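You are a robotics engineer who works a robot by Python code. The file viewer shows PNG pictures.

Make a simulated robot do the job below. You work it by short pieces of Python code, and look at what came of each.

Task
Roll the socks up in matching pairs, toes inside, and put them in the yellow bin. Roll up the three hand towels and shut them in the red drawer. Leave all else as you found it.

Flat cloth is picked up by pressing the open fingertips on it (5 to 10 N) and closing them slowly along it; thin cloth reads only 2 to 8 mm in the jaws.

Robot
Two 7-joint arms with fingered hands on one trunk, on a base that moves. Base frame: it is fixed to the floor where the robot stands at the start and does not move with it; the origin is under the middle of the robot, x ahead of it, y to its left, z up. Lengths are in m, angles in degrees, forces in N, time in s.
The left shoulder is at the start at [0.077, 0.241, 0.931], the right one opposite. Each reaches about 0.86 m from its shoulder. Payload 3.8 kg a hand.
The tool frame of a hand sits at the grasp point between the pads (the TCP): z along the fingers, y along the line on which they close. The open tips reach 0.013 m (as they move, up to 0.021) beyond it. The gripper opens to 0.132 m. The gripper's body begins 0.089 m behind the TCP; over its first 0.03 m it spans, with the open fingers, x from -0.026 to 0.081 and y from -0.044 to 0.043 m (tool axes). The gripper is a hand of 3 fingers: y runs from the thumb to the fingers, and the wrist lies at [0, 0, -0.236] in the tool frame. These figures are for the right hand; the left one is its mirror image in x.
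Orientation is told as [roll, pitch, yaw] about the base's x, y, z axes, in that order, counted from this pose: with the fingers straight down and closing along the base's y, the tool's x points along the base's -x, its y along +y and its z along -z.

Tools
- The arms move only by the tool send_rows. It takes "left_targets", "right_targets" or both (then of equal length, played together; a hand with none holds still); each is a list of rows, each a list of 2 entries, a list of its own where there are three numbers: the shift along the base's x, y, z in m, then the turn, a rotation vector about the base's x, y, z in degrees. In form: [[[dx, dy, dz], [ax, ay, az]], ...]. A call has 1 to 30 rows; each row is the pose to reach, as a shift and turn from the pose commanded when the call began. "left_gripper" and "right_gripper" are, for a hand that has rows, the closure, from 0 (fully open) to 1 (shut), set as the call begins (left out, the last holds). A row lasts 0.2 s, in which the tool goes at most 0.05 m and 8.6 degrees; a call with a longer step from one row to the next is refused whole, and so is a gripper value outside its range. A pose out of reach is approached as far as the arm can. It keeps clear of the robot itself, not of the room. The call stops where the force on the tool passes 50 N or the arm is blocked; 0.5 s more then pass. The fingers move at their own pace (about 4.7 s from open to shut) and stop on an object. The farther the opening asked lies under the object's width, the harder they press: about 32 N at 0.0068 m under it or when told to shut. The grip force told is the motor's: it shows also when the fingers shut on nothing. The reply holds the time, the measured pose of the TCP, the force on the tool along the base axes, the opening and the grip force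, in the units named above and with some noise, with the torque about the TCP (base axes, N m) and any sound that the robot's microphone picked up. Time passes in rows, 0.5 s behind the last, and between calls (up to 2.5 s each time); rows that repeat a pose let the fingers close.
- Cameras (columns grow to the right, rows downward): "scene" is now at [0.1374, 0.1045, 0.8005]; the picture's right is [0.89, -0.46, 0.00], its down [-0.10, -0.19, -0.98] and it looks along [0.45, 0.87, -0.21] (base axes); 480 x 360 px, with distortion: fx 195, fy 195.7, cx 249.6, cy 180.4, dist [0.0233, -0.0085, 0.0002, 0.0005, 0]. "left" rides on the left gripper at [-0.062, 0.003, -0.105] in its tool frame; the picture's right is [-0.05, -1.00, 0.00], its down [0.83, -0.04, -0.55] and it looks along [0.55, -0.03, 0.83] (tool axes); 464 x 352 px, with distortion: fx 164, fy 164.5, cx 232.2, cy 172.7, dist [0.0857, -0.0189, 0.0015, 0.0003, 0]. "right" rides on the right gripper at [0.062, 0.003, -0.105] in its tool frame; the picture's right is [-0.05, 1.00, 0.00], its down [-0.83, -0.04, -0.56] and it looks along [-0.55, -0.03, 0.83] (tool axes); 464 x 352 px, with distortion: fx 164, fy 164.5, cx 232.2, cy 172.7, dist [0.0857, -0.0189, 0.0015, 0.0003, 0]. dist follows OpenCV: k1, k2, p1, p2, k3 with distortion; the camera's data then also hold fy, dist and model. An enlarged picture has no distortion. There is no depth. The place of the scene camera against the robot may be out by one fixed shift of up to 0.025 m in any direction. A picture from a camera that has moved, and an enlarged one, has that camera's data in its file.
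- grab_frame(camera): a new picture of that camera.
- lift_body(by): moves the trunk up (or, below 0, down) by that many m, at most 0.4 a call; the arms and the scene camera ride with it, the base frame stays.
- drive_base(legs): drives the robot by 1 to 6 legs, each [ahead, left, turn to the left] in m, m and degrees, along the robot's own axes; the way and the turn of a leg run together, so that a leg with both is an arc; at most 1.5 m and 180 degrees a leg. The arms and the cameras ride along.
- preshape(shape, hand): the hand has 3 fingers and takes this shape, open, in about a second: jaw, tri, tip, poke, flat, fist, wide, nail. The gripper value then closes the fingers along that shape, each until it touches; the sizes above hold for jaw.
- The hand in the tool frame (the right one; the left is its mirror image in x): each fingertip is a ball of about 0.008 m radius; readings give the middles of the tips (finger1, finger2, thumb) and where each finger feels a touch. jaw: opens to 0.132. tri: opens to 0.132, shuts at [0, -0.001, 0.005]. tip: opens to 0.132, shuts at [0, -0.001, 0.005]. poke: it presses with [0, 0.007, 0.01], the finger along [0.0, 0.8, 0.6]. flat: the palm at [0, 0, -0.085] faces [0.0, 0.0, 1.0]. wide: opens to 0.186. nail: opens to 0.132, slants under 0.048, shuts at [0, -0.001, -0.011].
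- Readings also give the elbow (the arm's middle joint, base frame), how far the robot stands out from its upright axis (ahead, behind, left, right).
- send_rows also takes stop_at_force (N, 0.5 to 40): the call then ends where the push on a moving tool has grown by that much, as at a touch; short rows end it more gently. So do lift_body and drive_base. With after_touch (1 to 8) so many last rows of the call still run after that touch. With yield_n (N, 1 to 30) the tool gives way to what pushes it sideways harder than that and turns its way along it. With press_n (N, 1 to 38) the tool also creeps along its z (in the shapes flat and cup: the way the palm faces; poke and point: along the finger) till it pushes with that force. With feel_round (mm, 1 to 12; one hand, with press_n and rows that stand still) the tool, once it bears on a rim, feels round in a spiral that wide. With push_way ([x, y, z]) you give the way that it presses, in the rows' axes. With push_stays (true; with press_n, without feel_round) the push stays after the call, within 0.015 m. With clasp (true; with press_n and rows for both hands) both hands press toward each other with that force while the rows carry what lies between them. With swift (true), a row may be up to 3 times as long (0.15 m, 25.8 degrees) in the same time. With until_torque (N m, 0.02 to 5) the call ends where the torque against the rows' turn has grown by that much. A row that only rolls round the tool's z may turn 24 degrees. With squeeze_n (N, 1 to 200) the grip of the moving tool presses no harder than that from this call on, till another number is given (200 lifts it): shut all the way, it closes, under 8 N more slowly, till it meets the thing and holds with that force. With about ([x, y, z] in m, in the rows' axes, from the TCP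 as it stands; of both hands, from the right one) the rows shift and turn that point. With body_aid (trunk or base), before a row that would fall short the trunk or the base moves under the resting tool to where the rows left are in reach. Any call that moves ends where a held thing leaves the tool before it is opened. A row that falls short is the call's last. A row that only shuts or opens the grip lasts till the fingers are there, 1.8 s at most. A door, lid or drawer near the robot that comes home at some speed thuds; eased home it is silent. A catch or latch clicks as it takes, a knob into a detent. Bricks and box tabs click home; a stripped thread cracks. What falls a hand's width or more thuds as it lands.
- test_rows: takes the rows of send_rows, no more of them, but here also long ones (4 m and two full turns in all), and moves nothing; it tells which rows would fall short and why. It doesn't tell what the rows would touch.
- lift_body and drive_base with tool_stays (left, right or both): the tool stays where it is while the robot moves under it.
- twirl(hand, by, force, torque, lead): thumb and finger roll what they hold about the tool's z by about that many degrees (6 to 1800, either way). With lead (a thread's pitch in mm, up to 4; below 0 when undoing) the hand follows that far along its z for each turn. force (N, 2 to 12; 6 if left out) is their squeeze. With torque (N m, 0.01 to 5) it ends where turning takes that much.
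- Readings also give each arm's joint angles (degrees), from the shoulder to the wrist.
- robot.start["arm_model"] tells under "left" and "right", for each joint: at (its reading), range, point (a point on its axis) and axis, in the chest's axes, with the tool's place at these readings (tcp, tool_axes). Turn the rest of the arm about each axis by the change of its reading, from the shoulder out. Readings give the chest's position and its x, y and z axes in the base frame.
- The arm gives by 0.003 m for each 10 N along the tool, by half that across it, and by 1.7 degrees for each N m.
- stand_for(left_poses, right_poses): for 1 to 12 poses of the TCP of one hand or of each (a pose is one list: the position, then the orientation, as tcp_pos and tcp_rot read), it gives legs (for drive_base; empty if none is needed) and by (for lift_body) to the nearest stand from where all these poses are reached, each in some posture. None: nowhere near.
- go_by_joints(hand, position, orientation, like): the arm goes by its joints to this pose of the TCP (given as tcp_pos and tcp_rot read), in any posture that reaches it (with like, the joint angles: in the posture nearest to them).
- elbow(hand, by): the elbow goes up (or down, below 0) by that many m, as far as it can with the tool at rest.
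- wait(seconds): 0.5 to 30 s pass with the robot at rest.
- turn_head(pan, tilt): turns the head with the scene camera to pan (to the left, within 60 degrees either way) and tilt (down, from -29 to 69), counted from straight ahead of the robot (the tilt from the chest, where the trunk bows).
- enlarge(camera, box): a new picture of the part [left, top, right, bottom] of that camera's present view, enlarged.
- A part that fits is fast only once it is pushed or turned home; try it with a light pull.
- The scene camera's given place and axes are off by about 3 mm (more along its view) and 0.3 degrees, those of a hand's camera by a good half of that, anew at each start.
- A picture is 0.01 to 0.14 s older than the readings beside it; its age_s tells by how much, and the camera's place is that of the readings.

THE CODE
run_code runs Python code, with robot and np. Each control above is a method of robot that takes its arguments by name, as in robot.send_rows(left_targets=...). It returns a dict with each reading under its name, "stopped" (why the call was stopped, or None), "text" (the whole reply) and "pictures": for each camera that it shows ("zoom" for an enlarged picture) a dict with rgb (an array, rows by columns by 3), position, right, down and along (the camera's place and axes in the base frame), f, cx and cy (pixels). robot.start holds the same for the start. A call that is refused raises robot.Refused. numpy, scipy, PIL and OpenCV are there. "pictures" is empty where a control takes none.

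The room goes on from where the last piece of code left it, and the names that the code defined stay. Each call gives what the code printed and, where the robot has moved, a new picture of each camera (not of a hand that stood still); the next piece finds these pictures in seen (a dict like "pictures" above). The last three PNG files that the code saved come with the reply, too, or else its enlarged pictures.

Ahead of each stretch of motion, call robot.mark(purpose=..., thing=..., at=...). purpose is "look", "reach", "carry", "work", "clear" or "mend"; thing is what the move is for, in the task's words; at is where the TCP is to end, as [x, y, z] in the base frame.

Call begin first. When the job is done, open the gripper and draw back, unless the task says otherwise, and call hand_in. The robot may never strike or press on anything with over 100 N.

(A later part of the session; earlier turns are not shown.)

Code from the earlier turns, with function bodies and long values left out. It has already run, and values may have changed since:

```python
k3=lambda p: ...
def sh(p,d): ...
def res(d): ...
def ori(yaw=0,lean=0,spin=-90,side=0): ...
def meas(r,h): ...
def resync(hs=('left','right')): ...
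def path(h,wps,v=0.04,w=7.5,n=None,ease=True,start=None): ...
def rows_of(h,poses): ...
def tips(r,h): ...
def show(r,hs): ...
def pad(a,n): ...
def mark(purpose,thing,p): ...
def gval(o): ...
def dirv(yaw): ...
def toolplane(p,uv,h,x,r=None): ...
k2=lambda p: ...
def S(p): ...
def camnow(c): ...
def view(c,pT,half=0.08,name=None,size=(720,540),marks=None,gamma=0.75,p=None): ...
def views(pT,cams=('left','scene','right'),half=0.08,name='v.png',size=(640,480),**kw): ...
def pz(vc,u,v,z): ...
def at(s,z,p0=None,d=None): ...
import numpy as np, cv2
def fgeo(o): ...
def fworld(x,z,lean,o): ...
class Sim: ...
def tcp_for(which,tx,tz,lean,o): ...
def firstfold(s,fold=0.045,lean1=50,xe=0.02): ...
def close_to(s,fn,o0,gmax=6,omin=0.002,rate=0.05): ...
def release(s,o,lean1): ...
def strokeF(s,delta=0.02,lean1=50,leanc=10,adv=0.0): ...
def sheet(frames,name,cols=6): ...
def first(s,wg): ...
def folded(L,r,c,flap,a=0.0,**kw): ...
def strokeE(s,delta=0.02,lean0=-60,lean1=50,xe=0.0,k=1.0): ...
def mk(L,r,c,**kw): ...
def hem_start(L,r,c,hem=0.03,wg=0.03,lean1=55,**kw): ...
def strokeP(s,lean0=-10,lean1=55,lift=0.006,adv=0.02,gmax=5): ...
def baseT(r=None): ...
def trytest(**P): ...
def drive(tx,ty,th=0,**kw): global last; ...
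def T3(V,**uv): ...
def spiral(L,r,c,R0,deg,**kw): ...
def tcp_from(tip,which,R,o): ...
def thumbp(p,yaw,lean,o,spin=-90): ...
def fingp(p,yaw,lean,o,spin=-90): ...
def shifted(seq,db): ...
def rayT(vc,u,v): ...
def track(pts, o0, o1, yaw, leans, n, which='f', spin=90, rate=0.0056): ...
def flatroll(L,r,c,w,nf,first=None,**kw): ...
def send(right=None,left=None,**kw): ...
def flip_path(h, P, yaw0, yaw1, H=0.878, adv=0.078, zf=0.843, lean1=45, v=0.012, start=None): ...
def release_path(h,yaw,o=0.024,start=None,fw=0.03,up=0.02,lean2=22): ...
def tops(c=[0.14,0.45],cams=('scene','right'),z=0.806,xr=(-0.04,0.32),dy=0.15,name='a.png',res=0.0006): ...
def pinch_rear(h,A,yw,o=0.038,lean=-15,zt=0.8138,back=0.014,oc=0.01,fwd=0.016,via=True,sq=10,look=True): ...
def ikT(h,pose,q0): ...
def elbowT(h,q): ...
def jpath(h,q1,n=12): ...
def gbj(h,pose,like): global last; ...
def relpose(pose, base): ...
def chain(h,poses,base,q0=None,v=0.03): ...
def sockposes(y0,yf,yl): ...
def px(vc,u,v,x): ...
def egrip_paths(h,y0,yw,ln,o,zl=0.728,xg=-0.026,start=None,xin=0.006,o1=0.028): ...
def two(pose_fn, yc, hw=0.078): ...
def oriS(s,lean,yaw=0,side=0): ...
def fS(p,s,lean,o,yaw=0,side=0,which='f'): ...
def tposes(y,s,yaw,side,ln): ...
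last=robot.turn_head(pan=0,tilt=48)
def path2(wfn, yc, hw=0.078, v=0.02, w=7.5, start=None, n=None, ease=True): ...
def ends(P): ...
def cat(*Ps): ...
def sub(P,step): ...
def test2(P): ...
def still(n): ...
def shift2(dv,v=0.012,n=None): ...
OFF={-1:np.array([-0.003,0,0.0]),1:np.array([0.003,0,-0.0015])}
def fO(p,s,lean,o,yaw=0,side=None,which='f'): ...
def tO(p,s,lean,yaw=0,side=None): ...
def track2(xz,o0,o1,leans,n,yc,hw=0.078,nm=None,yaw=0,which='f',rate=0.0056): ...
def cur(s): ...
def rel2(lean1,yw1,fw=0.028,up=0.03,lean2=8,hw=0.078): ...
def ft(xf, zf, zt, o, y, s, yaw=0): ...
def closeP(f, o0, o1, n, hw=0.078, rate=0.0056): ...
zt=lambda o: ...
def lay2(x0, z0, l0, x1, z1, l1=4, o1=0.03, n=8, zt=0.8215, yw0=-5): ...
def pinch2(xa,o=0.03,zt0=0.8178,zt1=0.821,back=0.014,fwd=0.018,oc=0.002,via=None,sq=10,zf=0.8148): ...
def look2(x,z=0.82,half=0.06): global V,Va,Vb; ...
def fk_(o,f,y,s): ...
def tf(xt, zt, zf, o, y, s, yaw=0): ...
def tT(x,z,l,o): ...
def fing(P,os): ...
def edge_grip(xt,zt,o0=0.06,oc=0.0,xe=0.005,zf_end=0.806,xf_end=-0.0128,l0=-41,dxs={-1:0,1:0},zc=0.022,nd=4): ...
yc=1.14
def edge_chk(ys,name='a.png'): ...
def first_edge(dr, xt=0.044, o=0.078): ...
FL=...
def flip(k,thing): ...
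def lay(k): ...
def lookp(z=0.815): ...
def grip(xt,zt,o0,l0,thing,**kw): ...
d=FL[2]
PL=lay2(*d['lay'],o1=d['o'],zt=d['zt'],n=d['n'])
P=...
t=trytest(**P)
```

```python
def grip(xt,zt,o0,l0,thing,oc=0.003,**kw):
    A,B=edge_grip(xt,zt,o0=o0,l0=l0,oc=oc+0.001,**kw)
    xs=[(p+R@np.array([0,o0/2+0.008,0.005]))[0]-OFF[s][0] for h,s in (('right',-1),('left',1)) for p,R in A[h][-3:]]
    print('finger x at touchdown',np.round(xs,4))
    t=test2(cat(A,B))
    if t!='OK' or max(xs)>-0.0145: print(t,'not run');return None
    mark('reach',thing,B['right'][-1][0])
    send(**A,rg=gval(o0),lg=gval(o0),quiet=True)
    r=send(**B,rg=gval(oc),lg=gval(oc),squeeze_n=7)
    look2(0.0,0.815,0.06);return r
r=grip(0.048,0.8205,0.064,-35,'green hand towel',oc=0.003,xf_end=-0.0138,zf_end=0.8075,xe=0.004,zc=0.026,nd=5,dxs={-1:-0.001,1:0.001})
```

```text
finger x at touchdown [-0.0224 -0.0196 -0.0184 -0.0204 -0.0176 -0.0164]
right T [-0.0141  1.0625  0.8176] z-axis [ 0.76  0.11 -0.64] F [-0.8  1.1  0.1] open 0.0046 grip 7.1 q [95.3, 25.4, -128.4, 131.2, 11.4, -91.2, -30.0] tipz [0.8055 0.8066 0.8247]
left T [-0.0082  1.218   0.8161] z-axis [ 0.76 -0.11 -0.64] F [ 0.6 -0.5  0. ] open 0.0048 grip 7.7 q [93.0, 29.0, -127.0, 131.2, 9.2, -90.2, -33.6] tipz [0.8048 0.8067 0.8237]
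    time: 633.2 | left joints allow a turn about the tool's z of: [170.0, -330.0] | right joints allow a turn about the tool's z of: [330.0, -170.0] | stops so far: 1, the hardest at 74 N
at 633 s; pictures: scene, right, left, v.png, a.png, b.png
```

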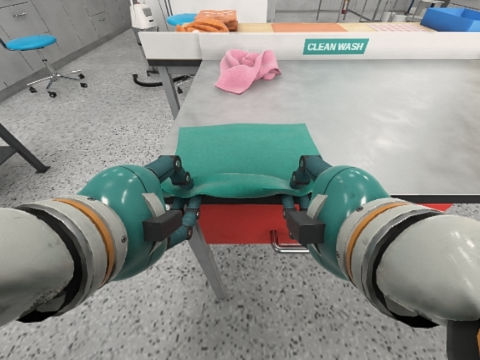

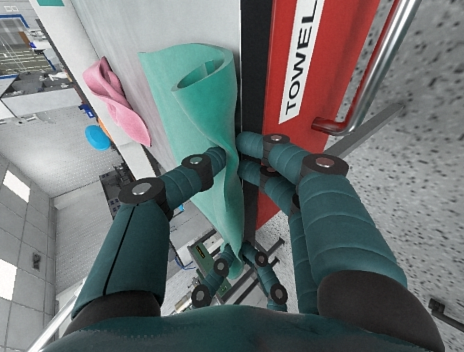

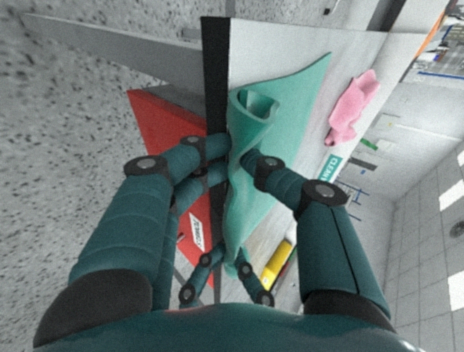

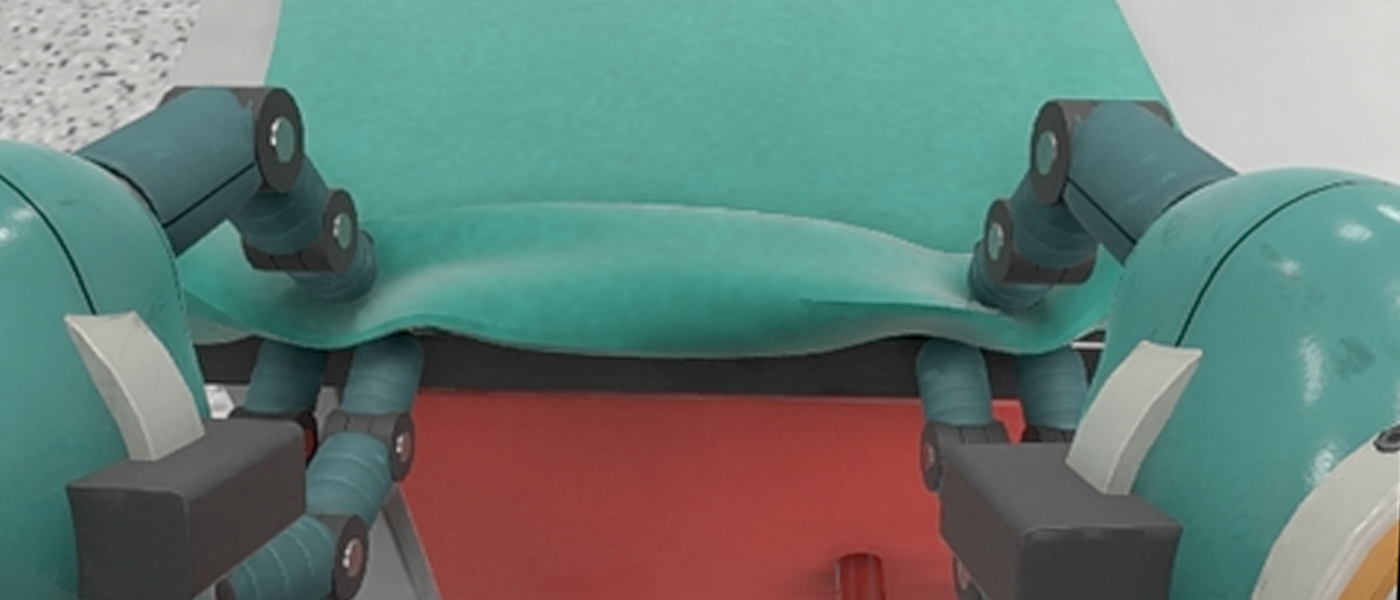

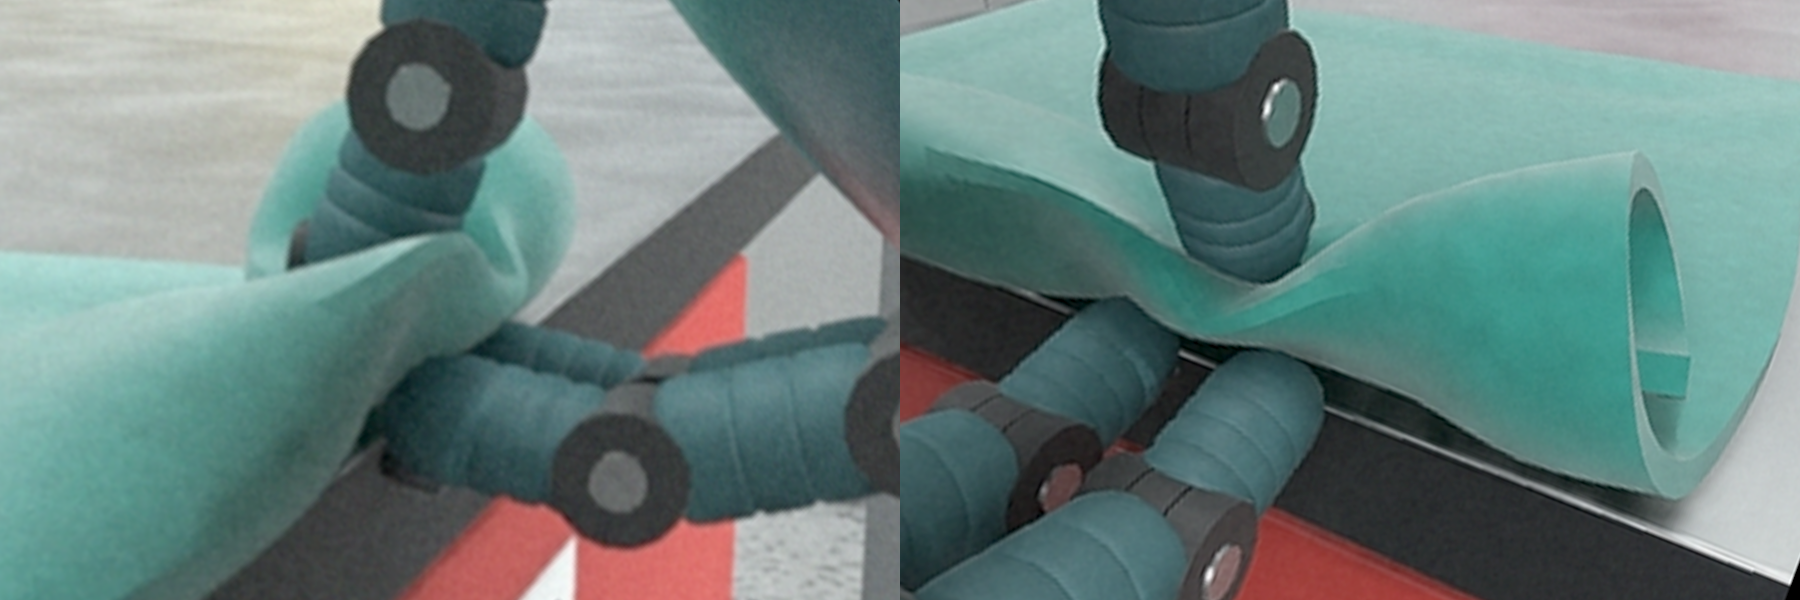

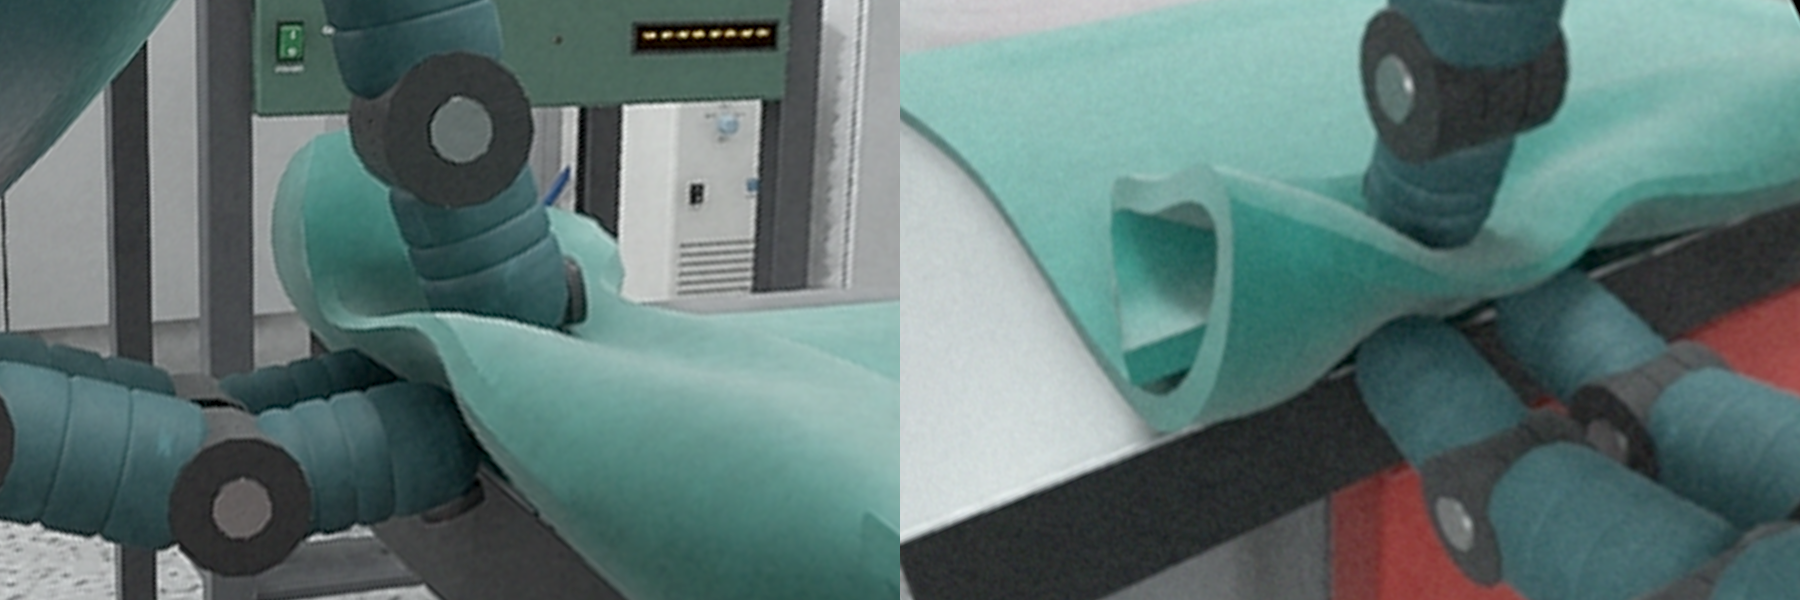

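```python
FL[2]=dict(w=[(-0.004,0.829,-38,0),(0.009,0.841,-10,0),(0.025,0.844,18,-2),(0.039,0.840,36,-4),(0.046,0.8355,42,-5)],lay=(0.038,0.836,42,0.053,0.8265),o=0.034,zt=0.8255,up=0.846,n=8)
FL[3]=dict(w=[(-0.005,0.832,-38,0),(0.009,0.845,-10,0),(0.027,0.850,18,-2),(0.043,0.845,36,-4),(0.053,0.840,42,-5)],lay=(0.044,0.841,42,0.061,0.831),o=0.036,zt=0.828,up=0.854,n=8)
FL[4]=dict(w=[(-0.006,0.834,-38,0),(0.009,0.849,-10,0),(0.029,0.854,18,-2),(0.047,0.849,36,-4),(0.058,0.843,41,-5)],lay=(0.049,0.845,41,0.068,0.836),o=0.04,zt=0.830,up=0.862,n=9)
FL[5]=dict(w=[(-0.006,0.836,-38,0),(0.009,0.851,-10,0),(0.029,0.857,18,-2),(0.047,0.852,36,-4),(0.058,0.845,41,-5)],lay=(0.049,0.847,41,0.061,0.841),o=0.042,zt=0.831,up=0.866,n=9)
def lay2(x0,z0,l0,x1,z1,l1=4,o1=0.03,n=8,zt=0.8215,yw0=-5,o0=0.0):
    def f(o,fr,y,s):
        ln=l0+(l1-l0)*min(1,fr*1.15);zz=zt+(min(zt,z1-0.003)-zt)*max(0,fr*2-1);z=max(z0+(z1-z0)*fr,zz+(o+0.0165)*np.sin(np.radians(ln)))
        return fO([x0+(x1-x0)*fr**1.3,y,z],s,ln,o,yw0*(1-fr))
    return closeP(f,o0,o1,n)
def lay(k):
    d=FL[k];o0=max(last['right_opening'],last['left_opening']);PL=lay2(*d['lay'],o1=d['o'],zt=d['zt'],n=d['n'],o0=o0)
    PU=path2(lambda y,s:[fO([d['lay'][3]-0.002,y,d['up']],s,-3,d['o'])],yc,v=0.012,start=ends(PL))
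    return send(**cat(PL,PU),rg=gval(d['o']),lg=gval(d['o']))
r=flip(3,'green hand towel');look2(0.045,0.825,0.06)
```

```text
right T [0.049  1.0627 0.8406] z-axis [-0.65  0.16 -0.74] F [-1.5  2.5  1.1] open 0.003 grip 1.7 q [89.3, 22.0, -104.5, 41.3, 140.5, -94.4, -145.2] tipz [0.8437 0.8445 0.8309]
left T [0.0555 1.2177 0.8387] z-axis [-0.65 -0.17 -0.74] F [-0.2 -1.  -0.4] open 0.0044 grip 6.5 q [88.3, 21.6, -103.4, 38.1, 139.4, -96.1, -146.7] tipz [0.8396 0.8412 0.8294]
    time: 636.3 | left joints allow a turn about the tool's z of: [30.0, -320.0] | right joints allow a turn about the tool's z of: [320.0, -30.0] | stops so far: 1, the hardest at 74 N
at 636 s; pictures: scene, right, left, v.png, a.png, b.png
```

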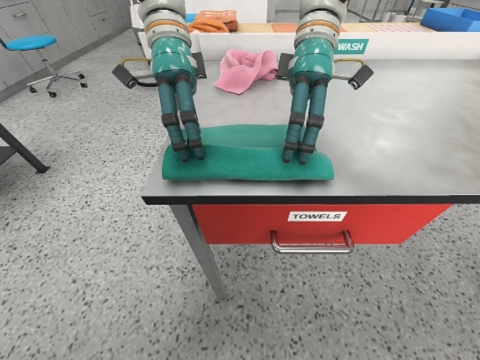

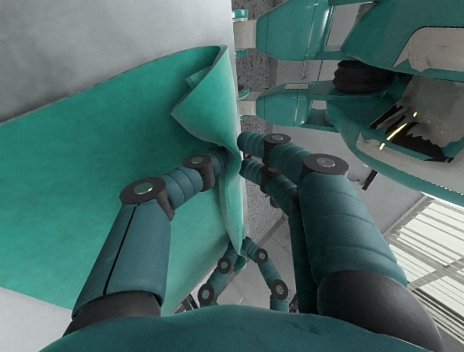

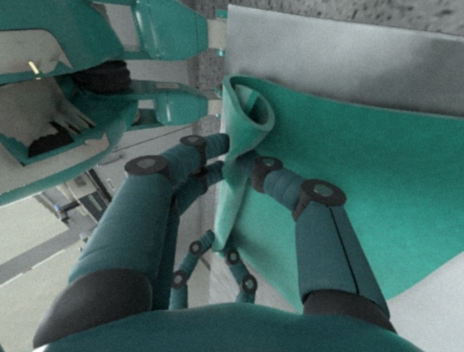

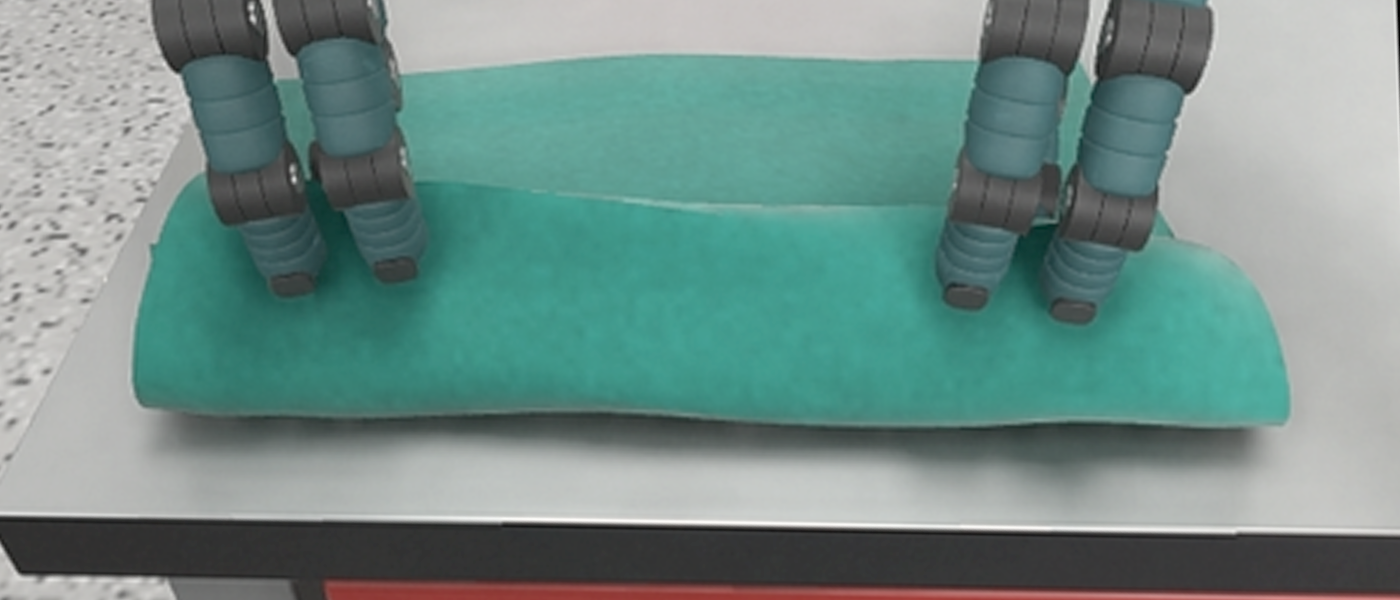

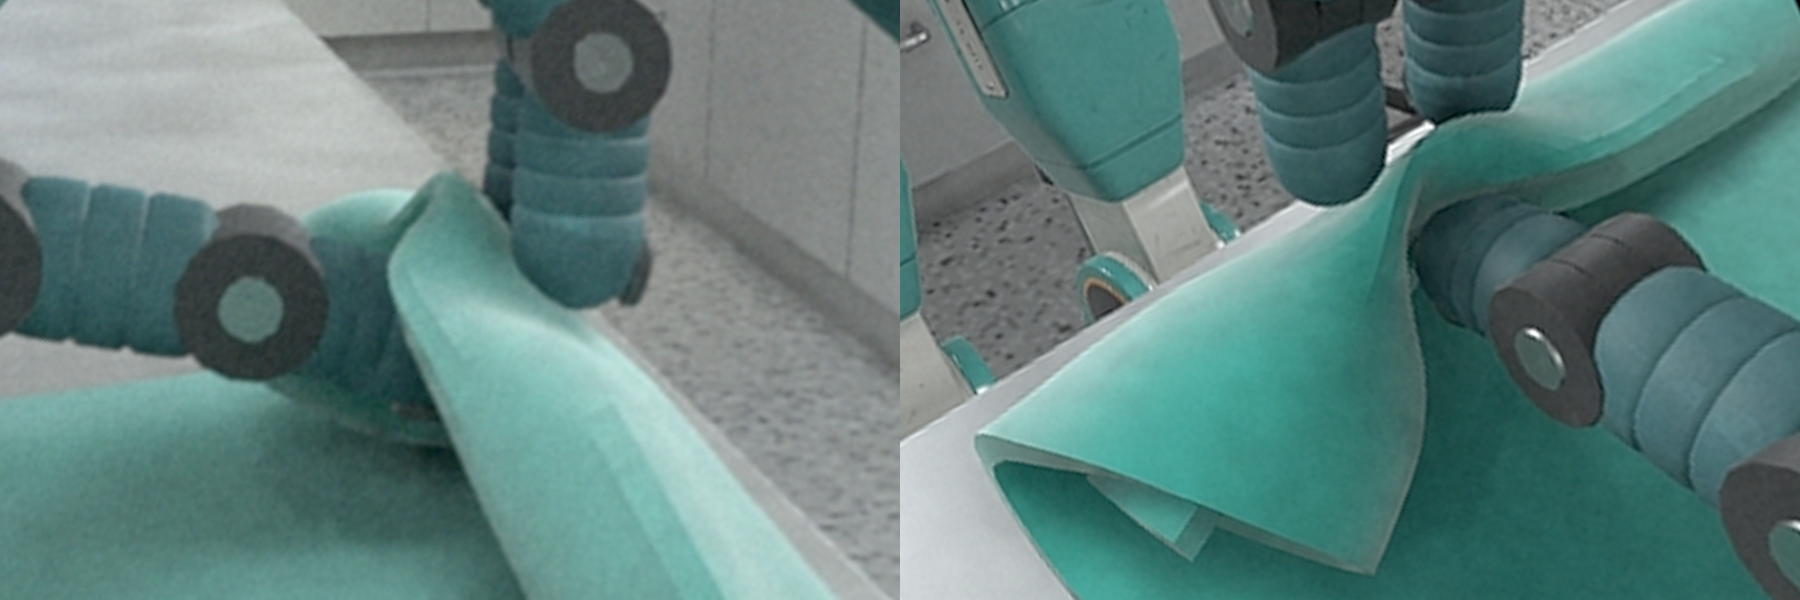

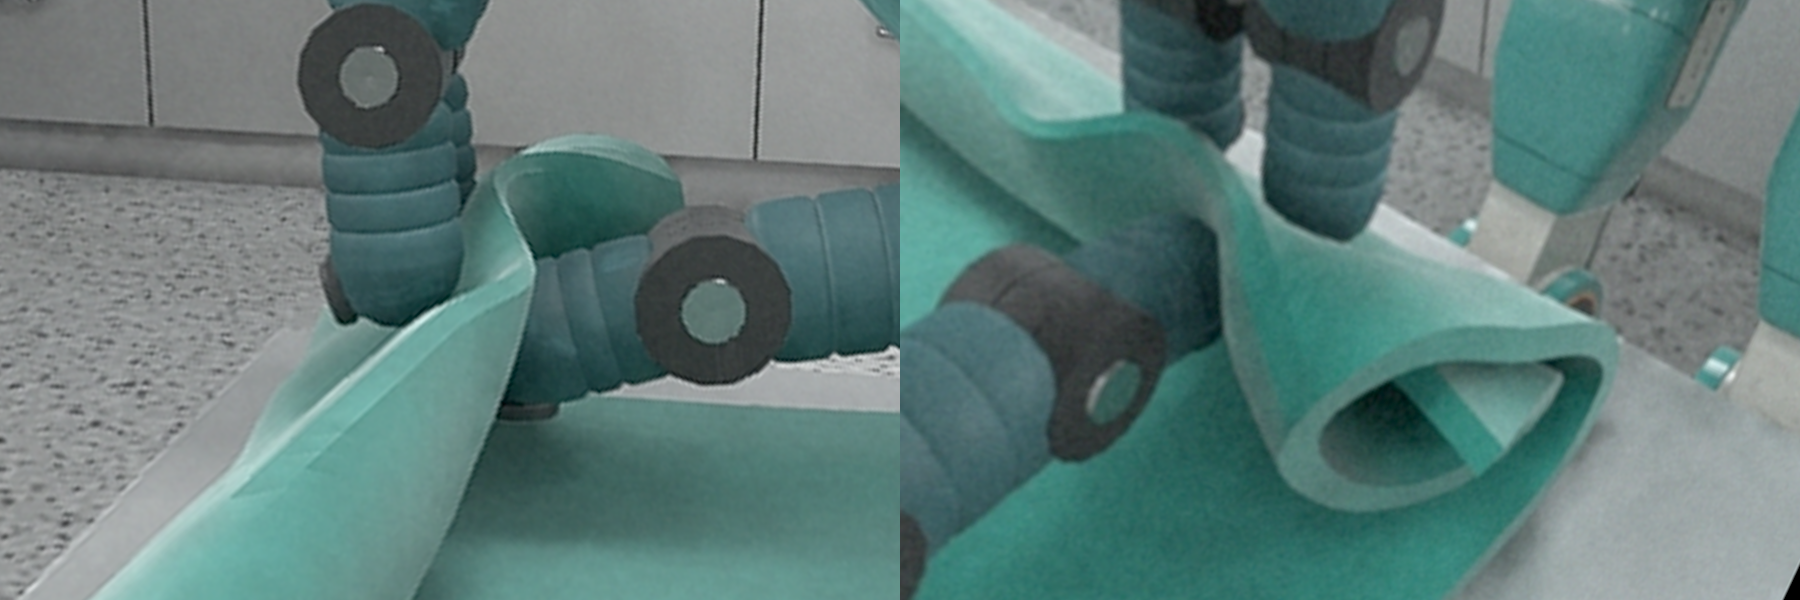

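```python
r=lay(3);lookp(0.818)
```

```text
right T [0.0808 1.062  0.8594] z-axis [ 0.06  0.1  -0.99] F [-1.1  0.6  0.5] open 0.0343 grip 0.0 q [108.5, 41.0, -115.1, 96.3, 103.9, -45.9, -111.9] tipz [0.8499 0.8527 0.8566]
left T [0.0874 1.2182 0.8585] z-axis [ 0.05 -0.11 -0.99] F [ 0.2  0.5 -0.7] open 0.037 grip 0.1 q [107.0, 42.2, -113.8, 95.3, 103.6, -47.0, -113.5] tipz [0.851  0.8531 0.8555]
    time: 639.2 | left joints allow a turn about the tool's z of: [60.0, -310.0] | right joints allow a turn about the tool's z of: [310.0, -60.0] | stops so far: 1, the hardest at 74 N
at 639 s; pictures: scene, right, left, a.png, b.png, v.png
```

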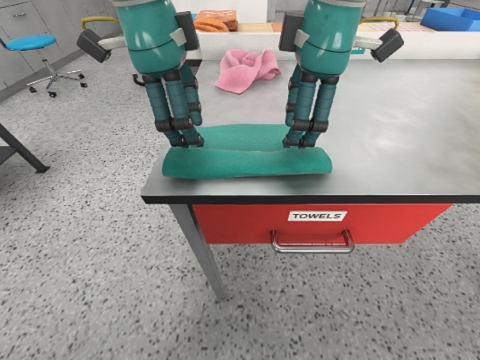

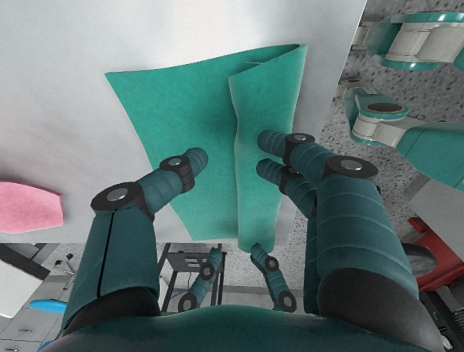

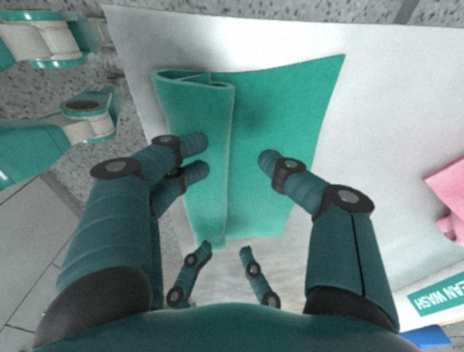

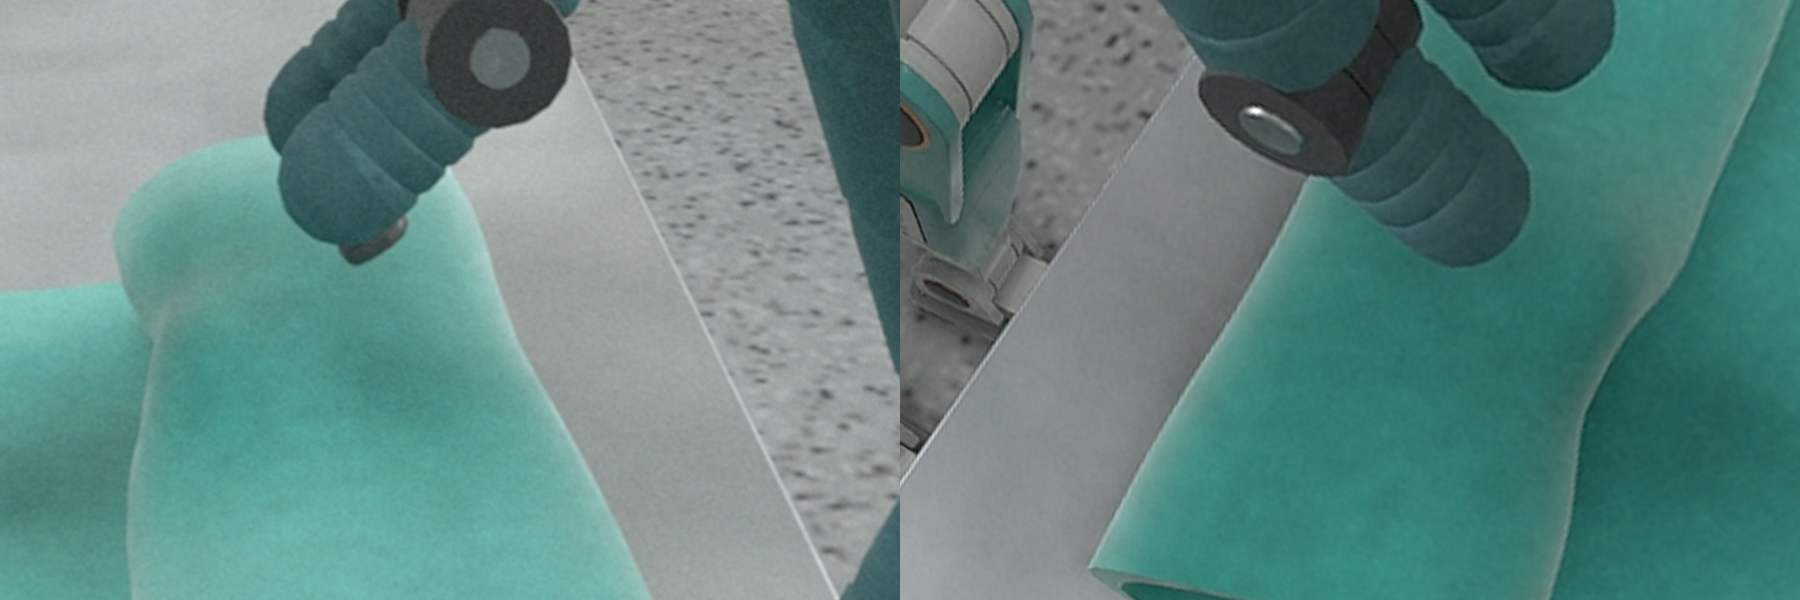

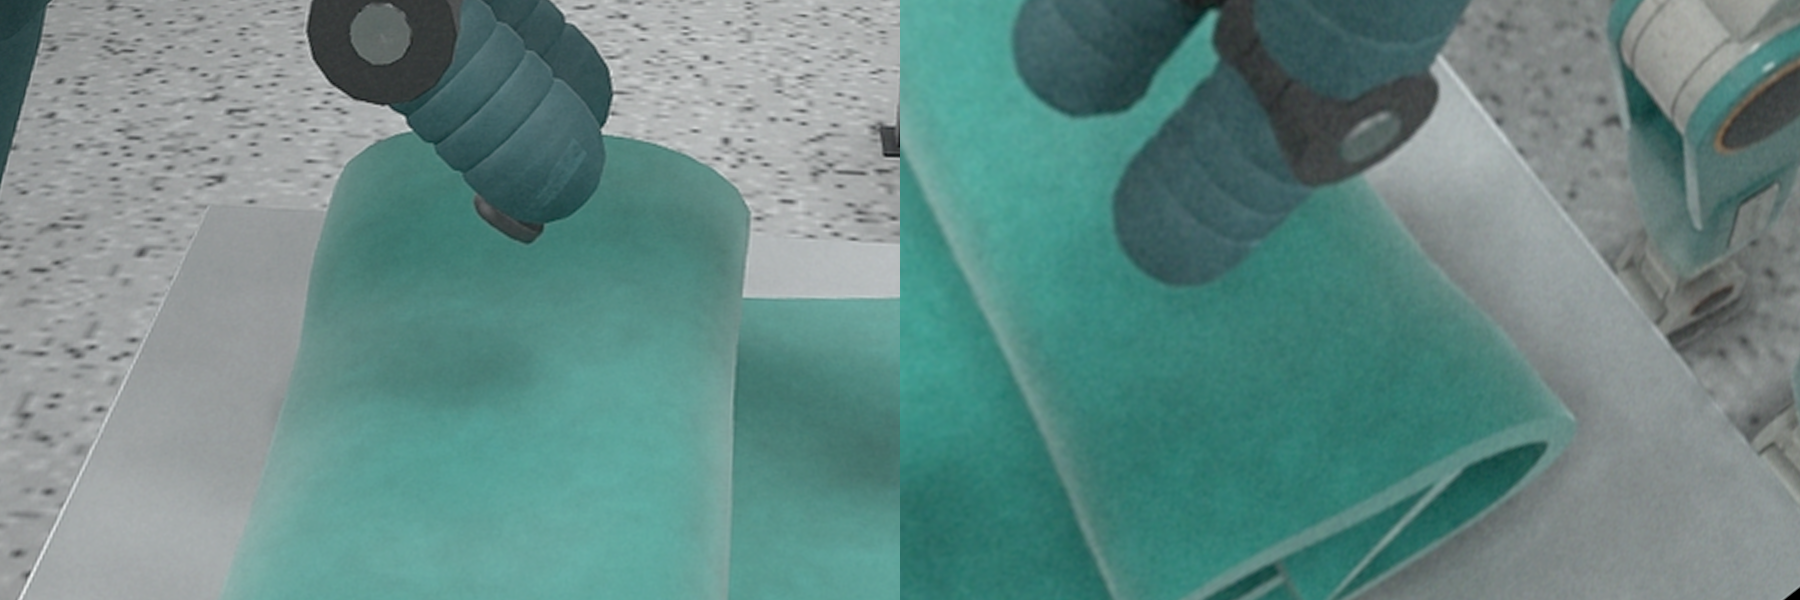

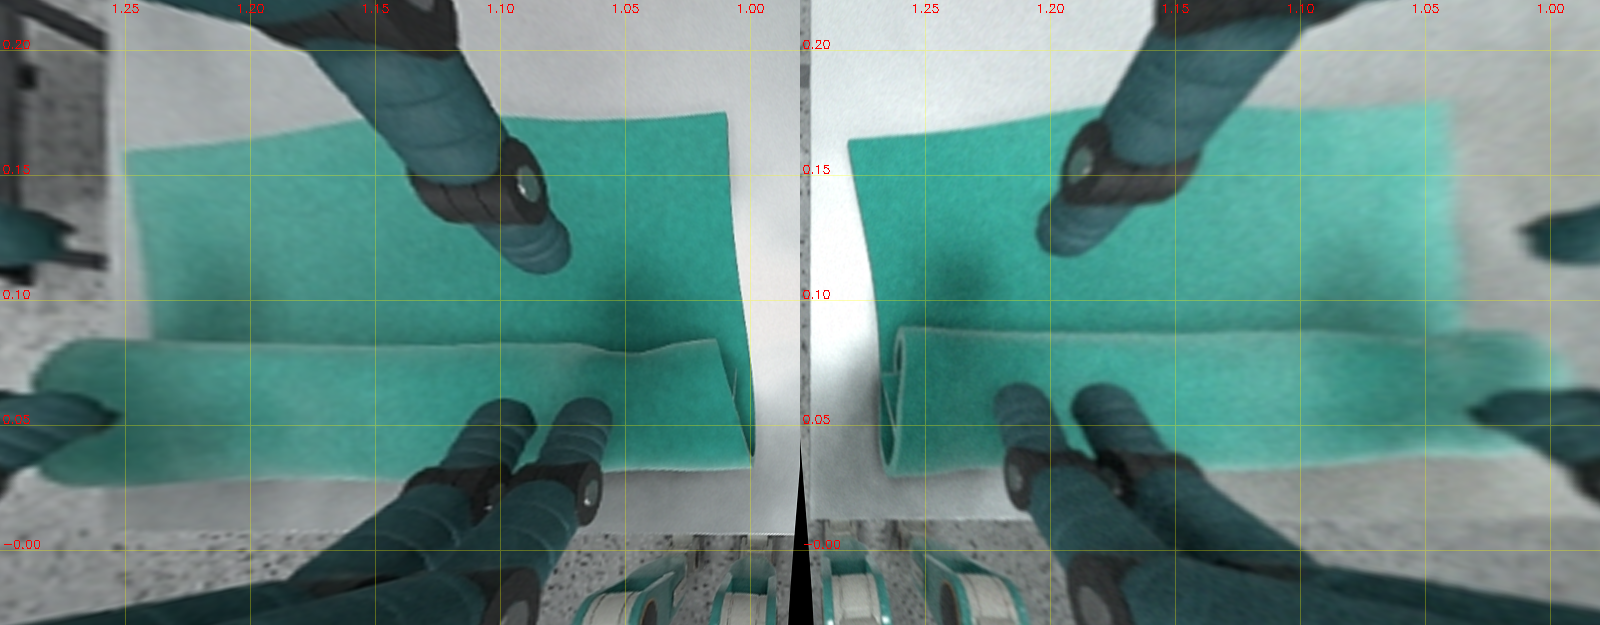

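```python
yc=1.137
r=grip(0.057,0.8238,0.074,-32,'green hand towel',oc=0.005,xf_end=-0.0142,zf_end=0.8082,xe=0.004,zc=0.03,nd=6,dxs={-1:0.002,1:-0.002})
```

```text
finger x at touchdown [-0.0217 -0.0185 -0.0172 -0.0258 -0.0226 -0.0212]
right T [-0.0137  1.0594  0.82  ] z-axis [ 0.76  0.11 -0.64] F [-0.7  0.8  0.2] open 0.0138 grip 6.4 q [93.9, 27.5, -127.0, 131.9, 10.5, -91.6, -32.5] tipz [0.8117 0.8138 0.8329]
left T [-0.0075  1.2151  0.818 ] z-axis [ 0.76 -0.11 -0.64] F [ 0.3 -0.1 -0.6] open 0.0097 grip 6.4 q [92.5, 29.1, -125.9, 131.1, 9.4, -90.9, -34.6] tipz [0.8094 0.8113 0.8282]
    time: 644.6 | left joints allow a turn about the tool's z of: [170.0, -330.0] | right joints allow a turn about the tool's z of: [330.0, -170.0] | stops so far: 1, the hardest at 74 N
at 645 s; pictures: scene, right, left, v.png, a.png, b.png
```

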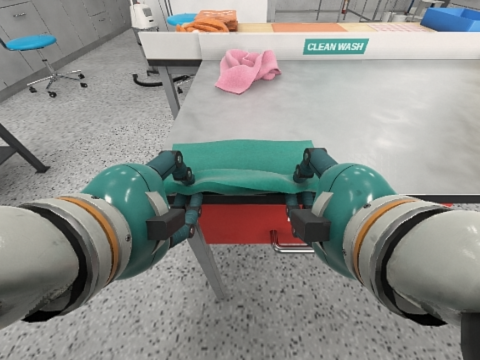

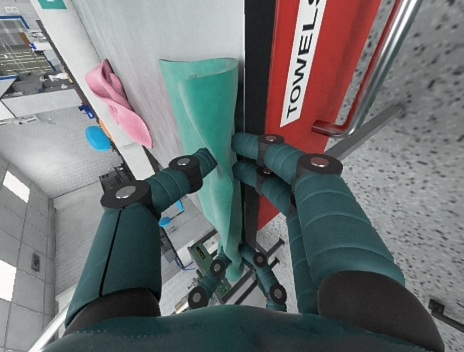

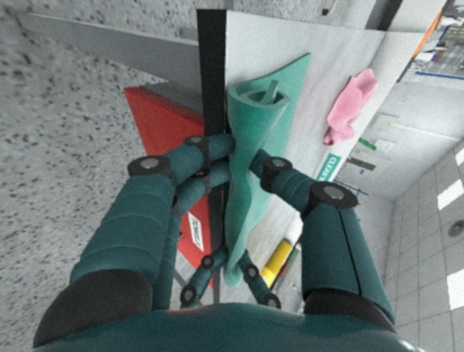

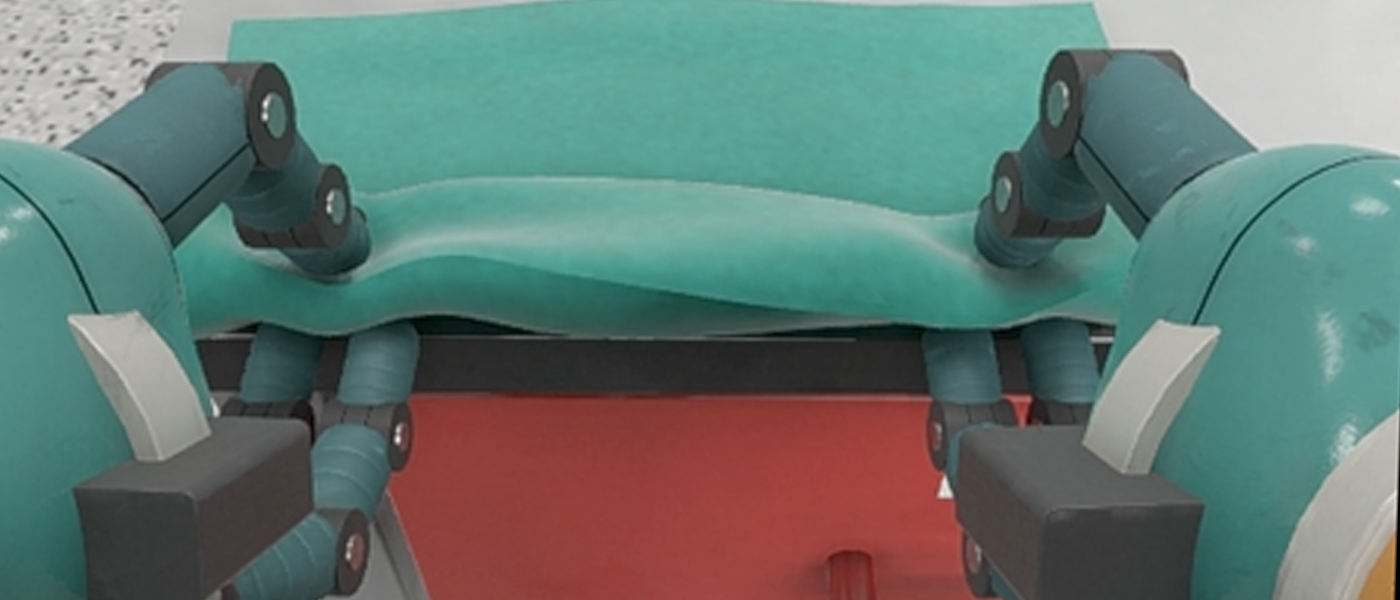

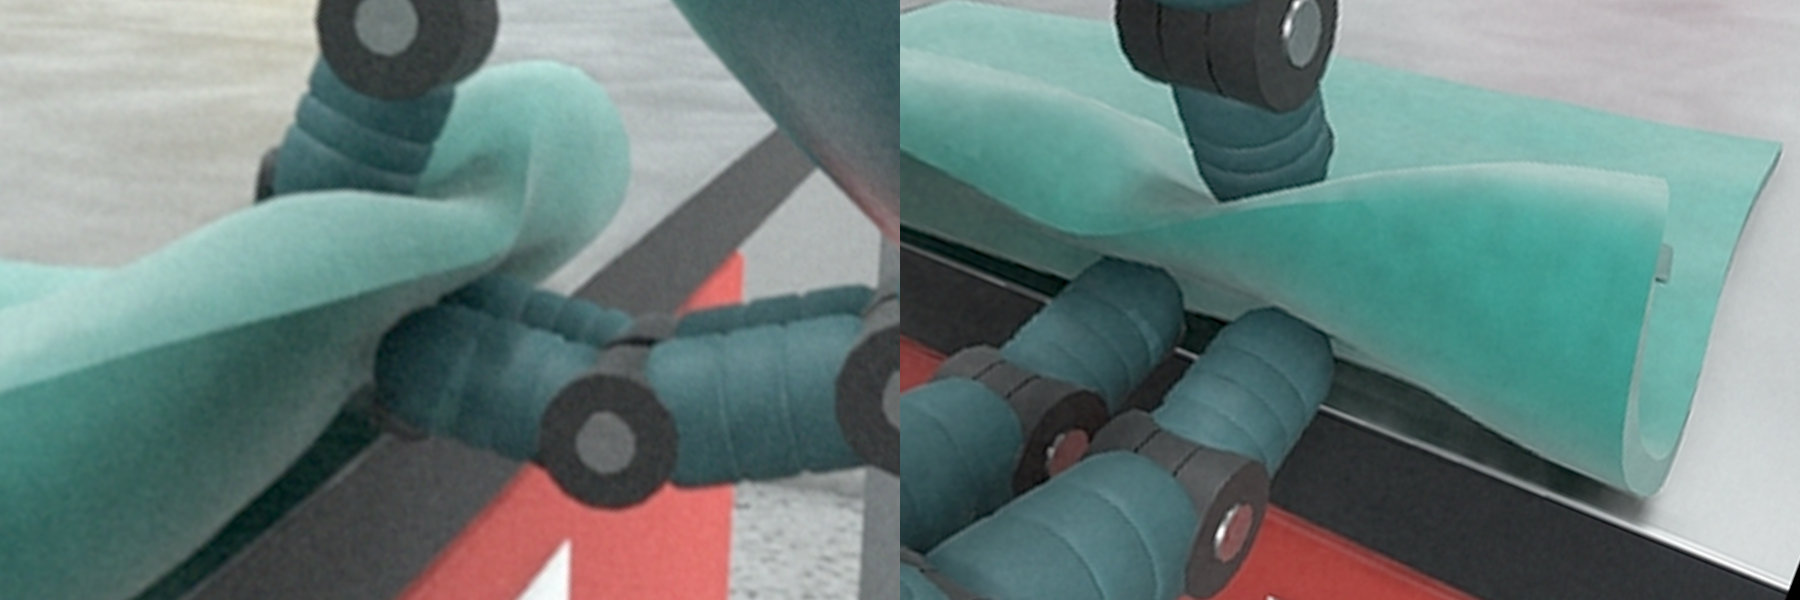

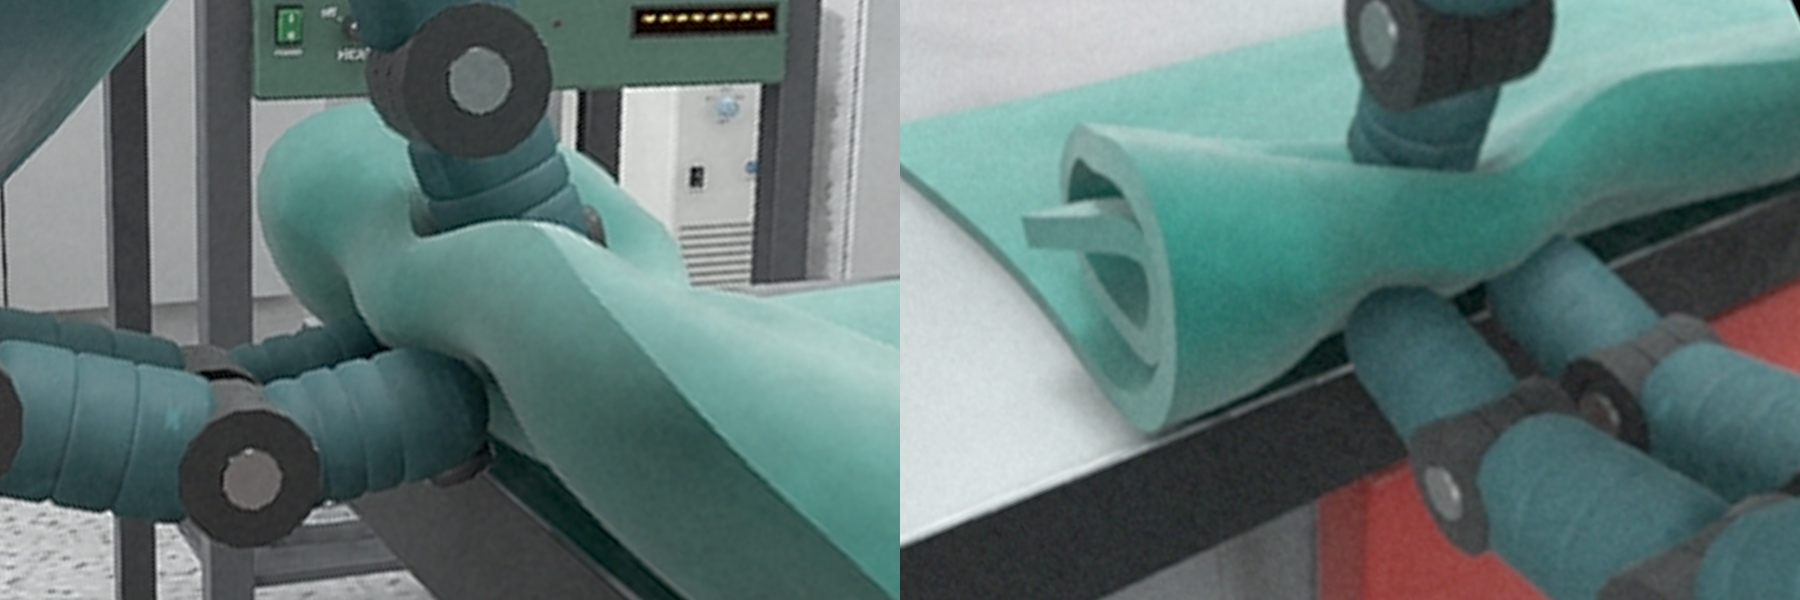

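```python
def flip(k,thing):
    d=FL[k];dz={}
    for h,s in (('right',-1),('left',1)):
        x,z,l,yw=d['w'][-1];p,R=tO([x,0,z],s,l,yw);th=p+R@np.array(last[h+'_fingertips'][2])-OFF[s];dz[s]=max(0,d['zt']+0.0005-th[2])
    print('raise',dz)
    PF=path2(lambda y,s:[tO([x,y,z+dz[s]*a],s,l,yw) for (x,z,l,yw),a in zip(d['w'],(0,0,0.3,0.8,1))],yc,v=0.013,w=8)
    t=trytest(**PF)
    if t!='OK': print(t);return None
    global DZ;DZ=max(dz.values())
    mark('work',thing,PF['right'][-1][0]);return send(**PF)
def lay(k):
    d=FL[k];o0=max(last['right_opening'],last['left_opening']);x0,z0,l0,x1,z1=d['lay']
    PL=lay2(x0,z0+DZ,l0,x1,z1,o1=d['o'],zt=d['zt']+0.5*DZ,n=d['n'],o0=o0)
    PU=path2(lambda y,s:[fO([x1-0.002,y,d['up']],s,-3,d['o'])],yc,v=0.012,start=ends(PL))
    return send(**cat(PL,PU),rg=gval(d['o']),lg=gval(d['o']))
r=flip(4,'green hand towel');look2(0.05,0.825,0.06)
```

```text
raise {-1: np.float64(0.002710769438803995), 1: np.float64(0.0016584298096518069)}
right T [0.0547 1.0594 0.8454] z-axis [-0.64  0.16 -0.75] F [-1.1  1.5  0.6] open 0.0094 grip 7.2 q [90.3, 22.1, -105.8, 40.8, 141.3, -94.6, -146.0] tipz [0.8449 0.8478 0.8322]
left T [0.0603 1.2142 0.8427] z-axis [-0.64 -0.16 -0.75] F [ 0.2  0.3 -0.4] open 0.0094 grip 7.0 q [89.5, 21.0, -105.1, 37.5, 140.7, -95.8, -146.9] tipz [0.8422 0.8447 0.8303]
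    time: 647.8 | left joints allow a turn about the tool's z of: [30.0, -320.0] | right joints allow a turn about the tool's z of: [320.0, -30.0] | stops so far: 1, the hardest at 74 N
at 648 s; pictures: scene, right, left, v.png, a.png, b.png
```

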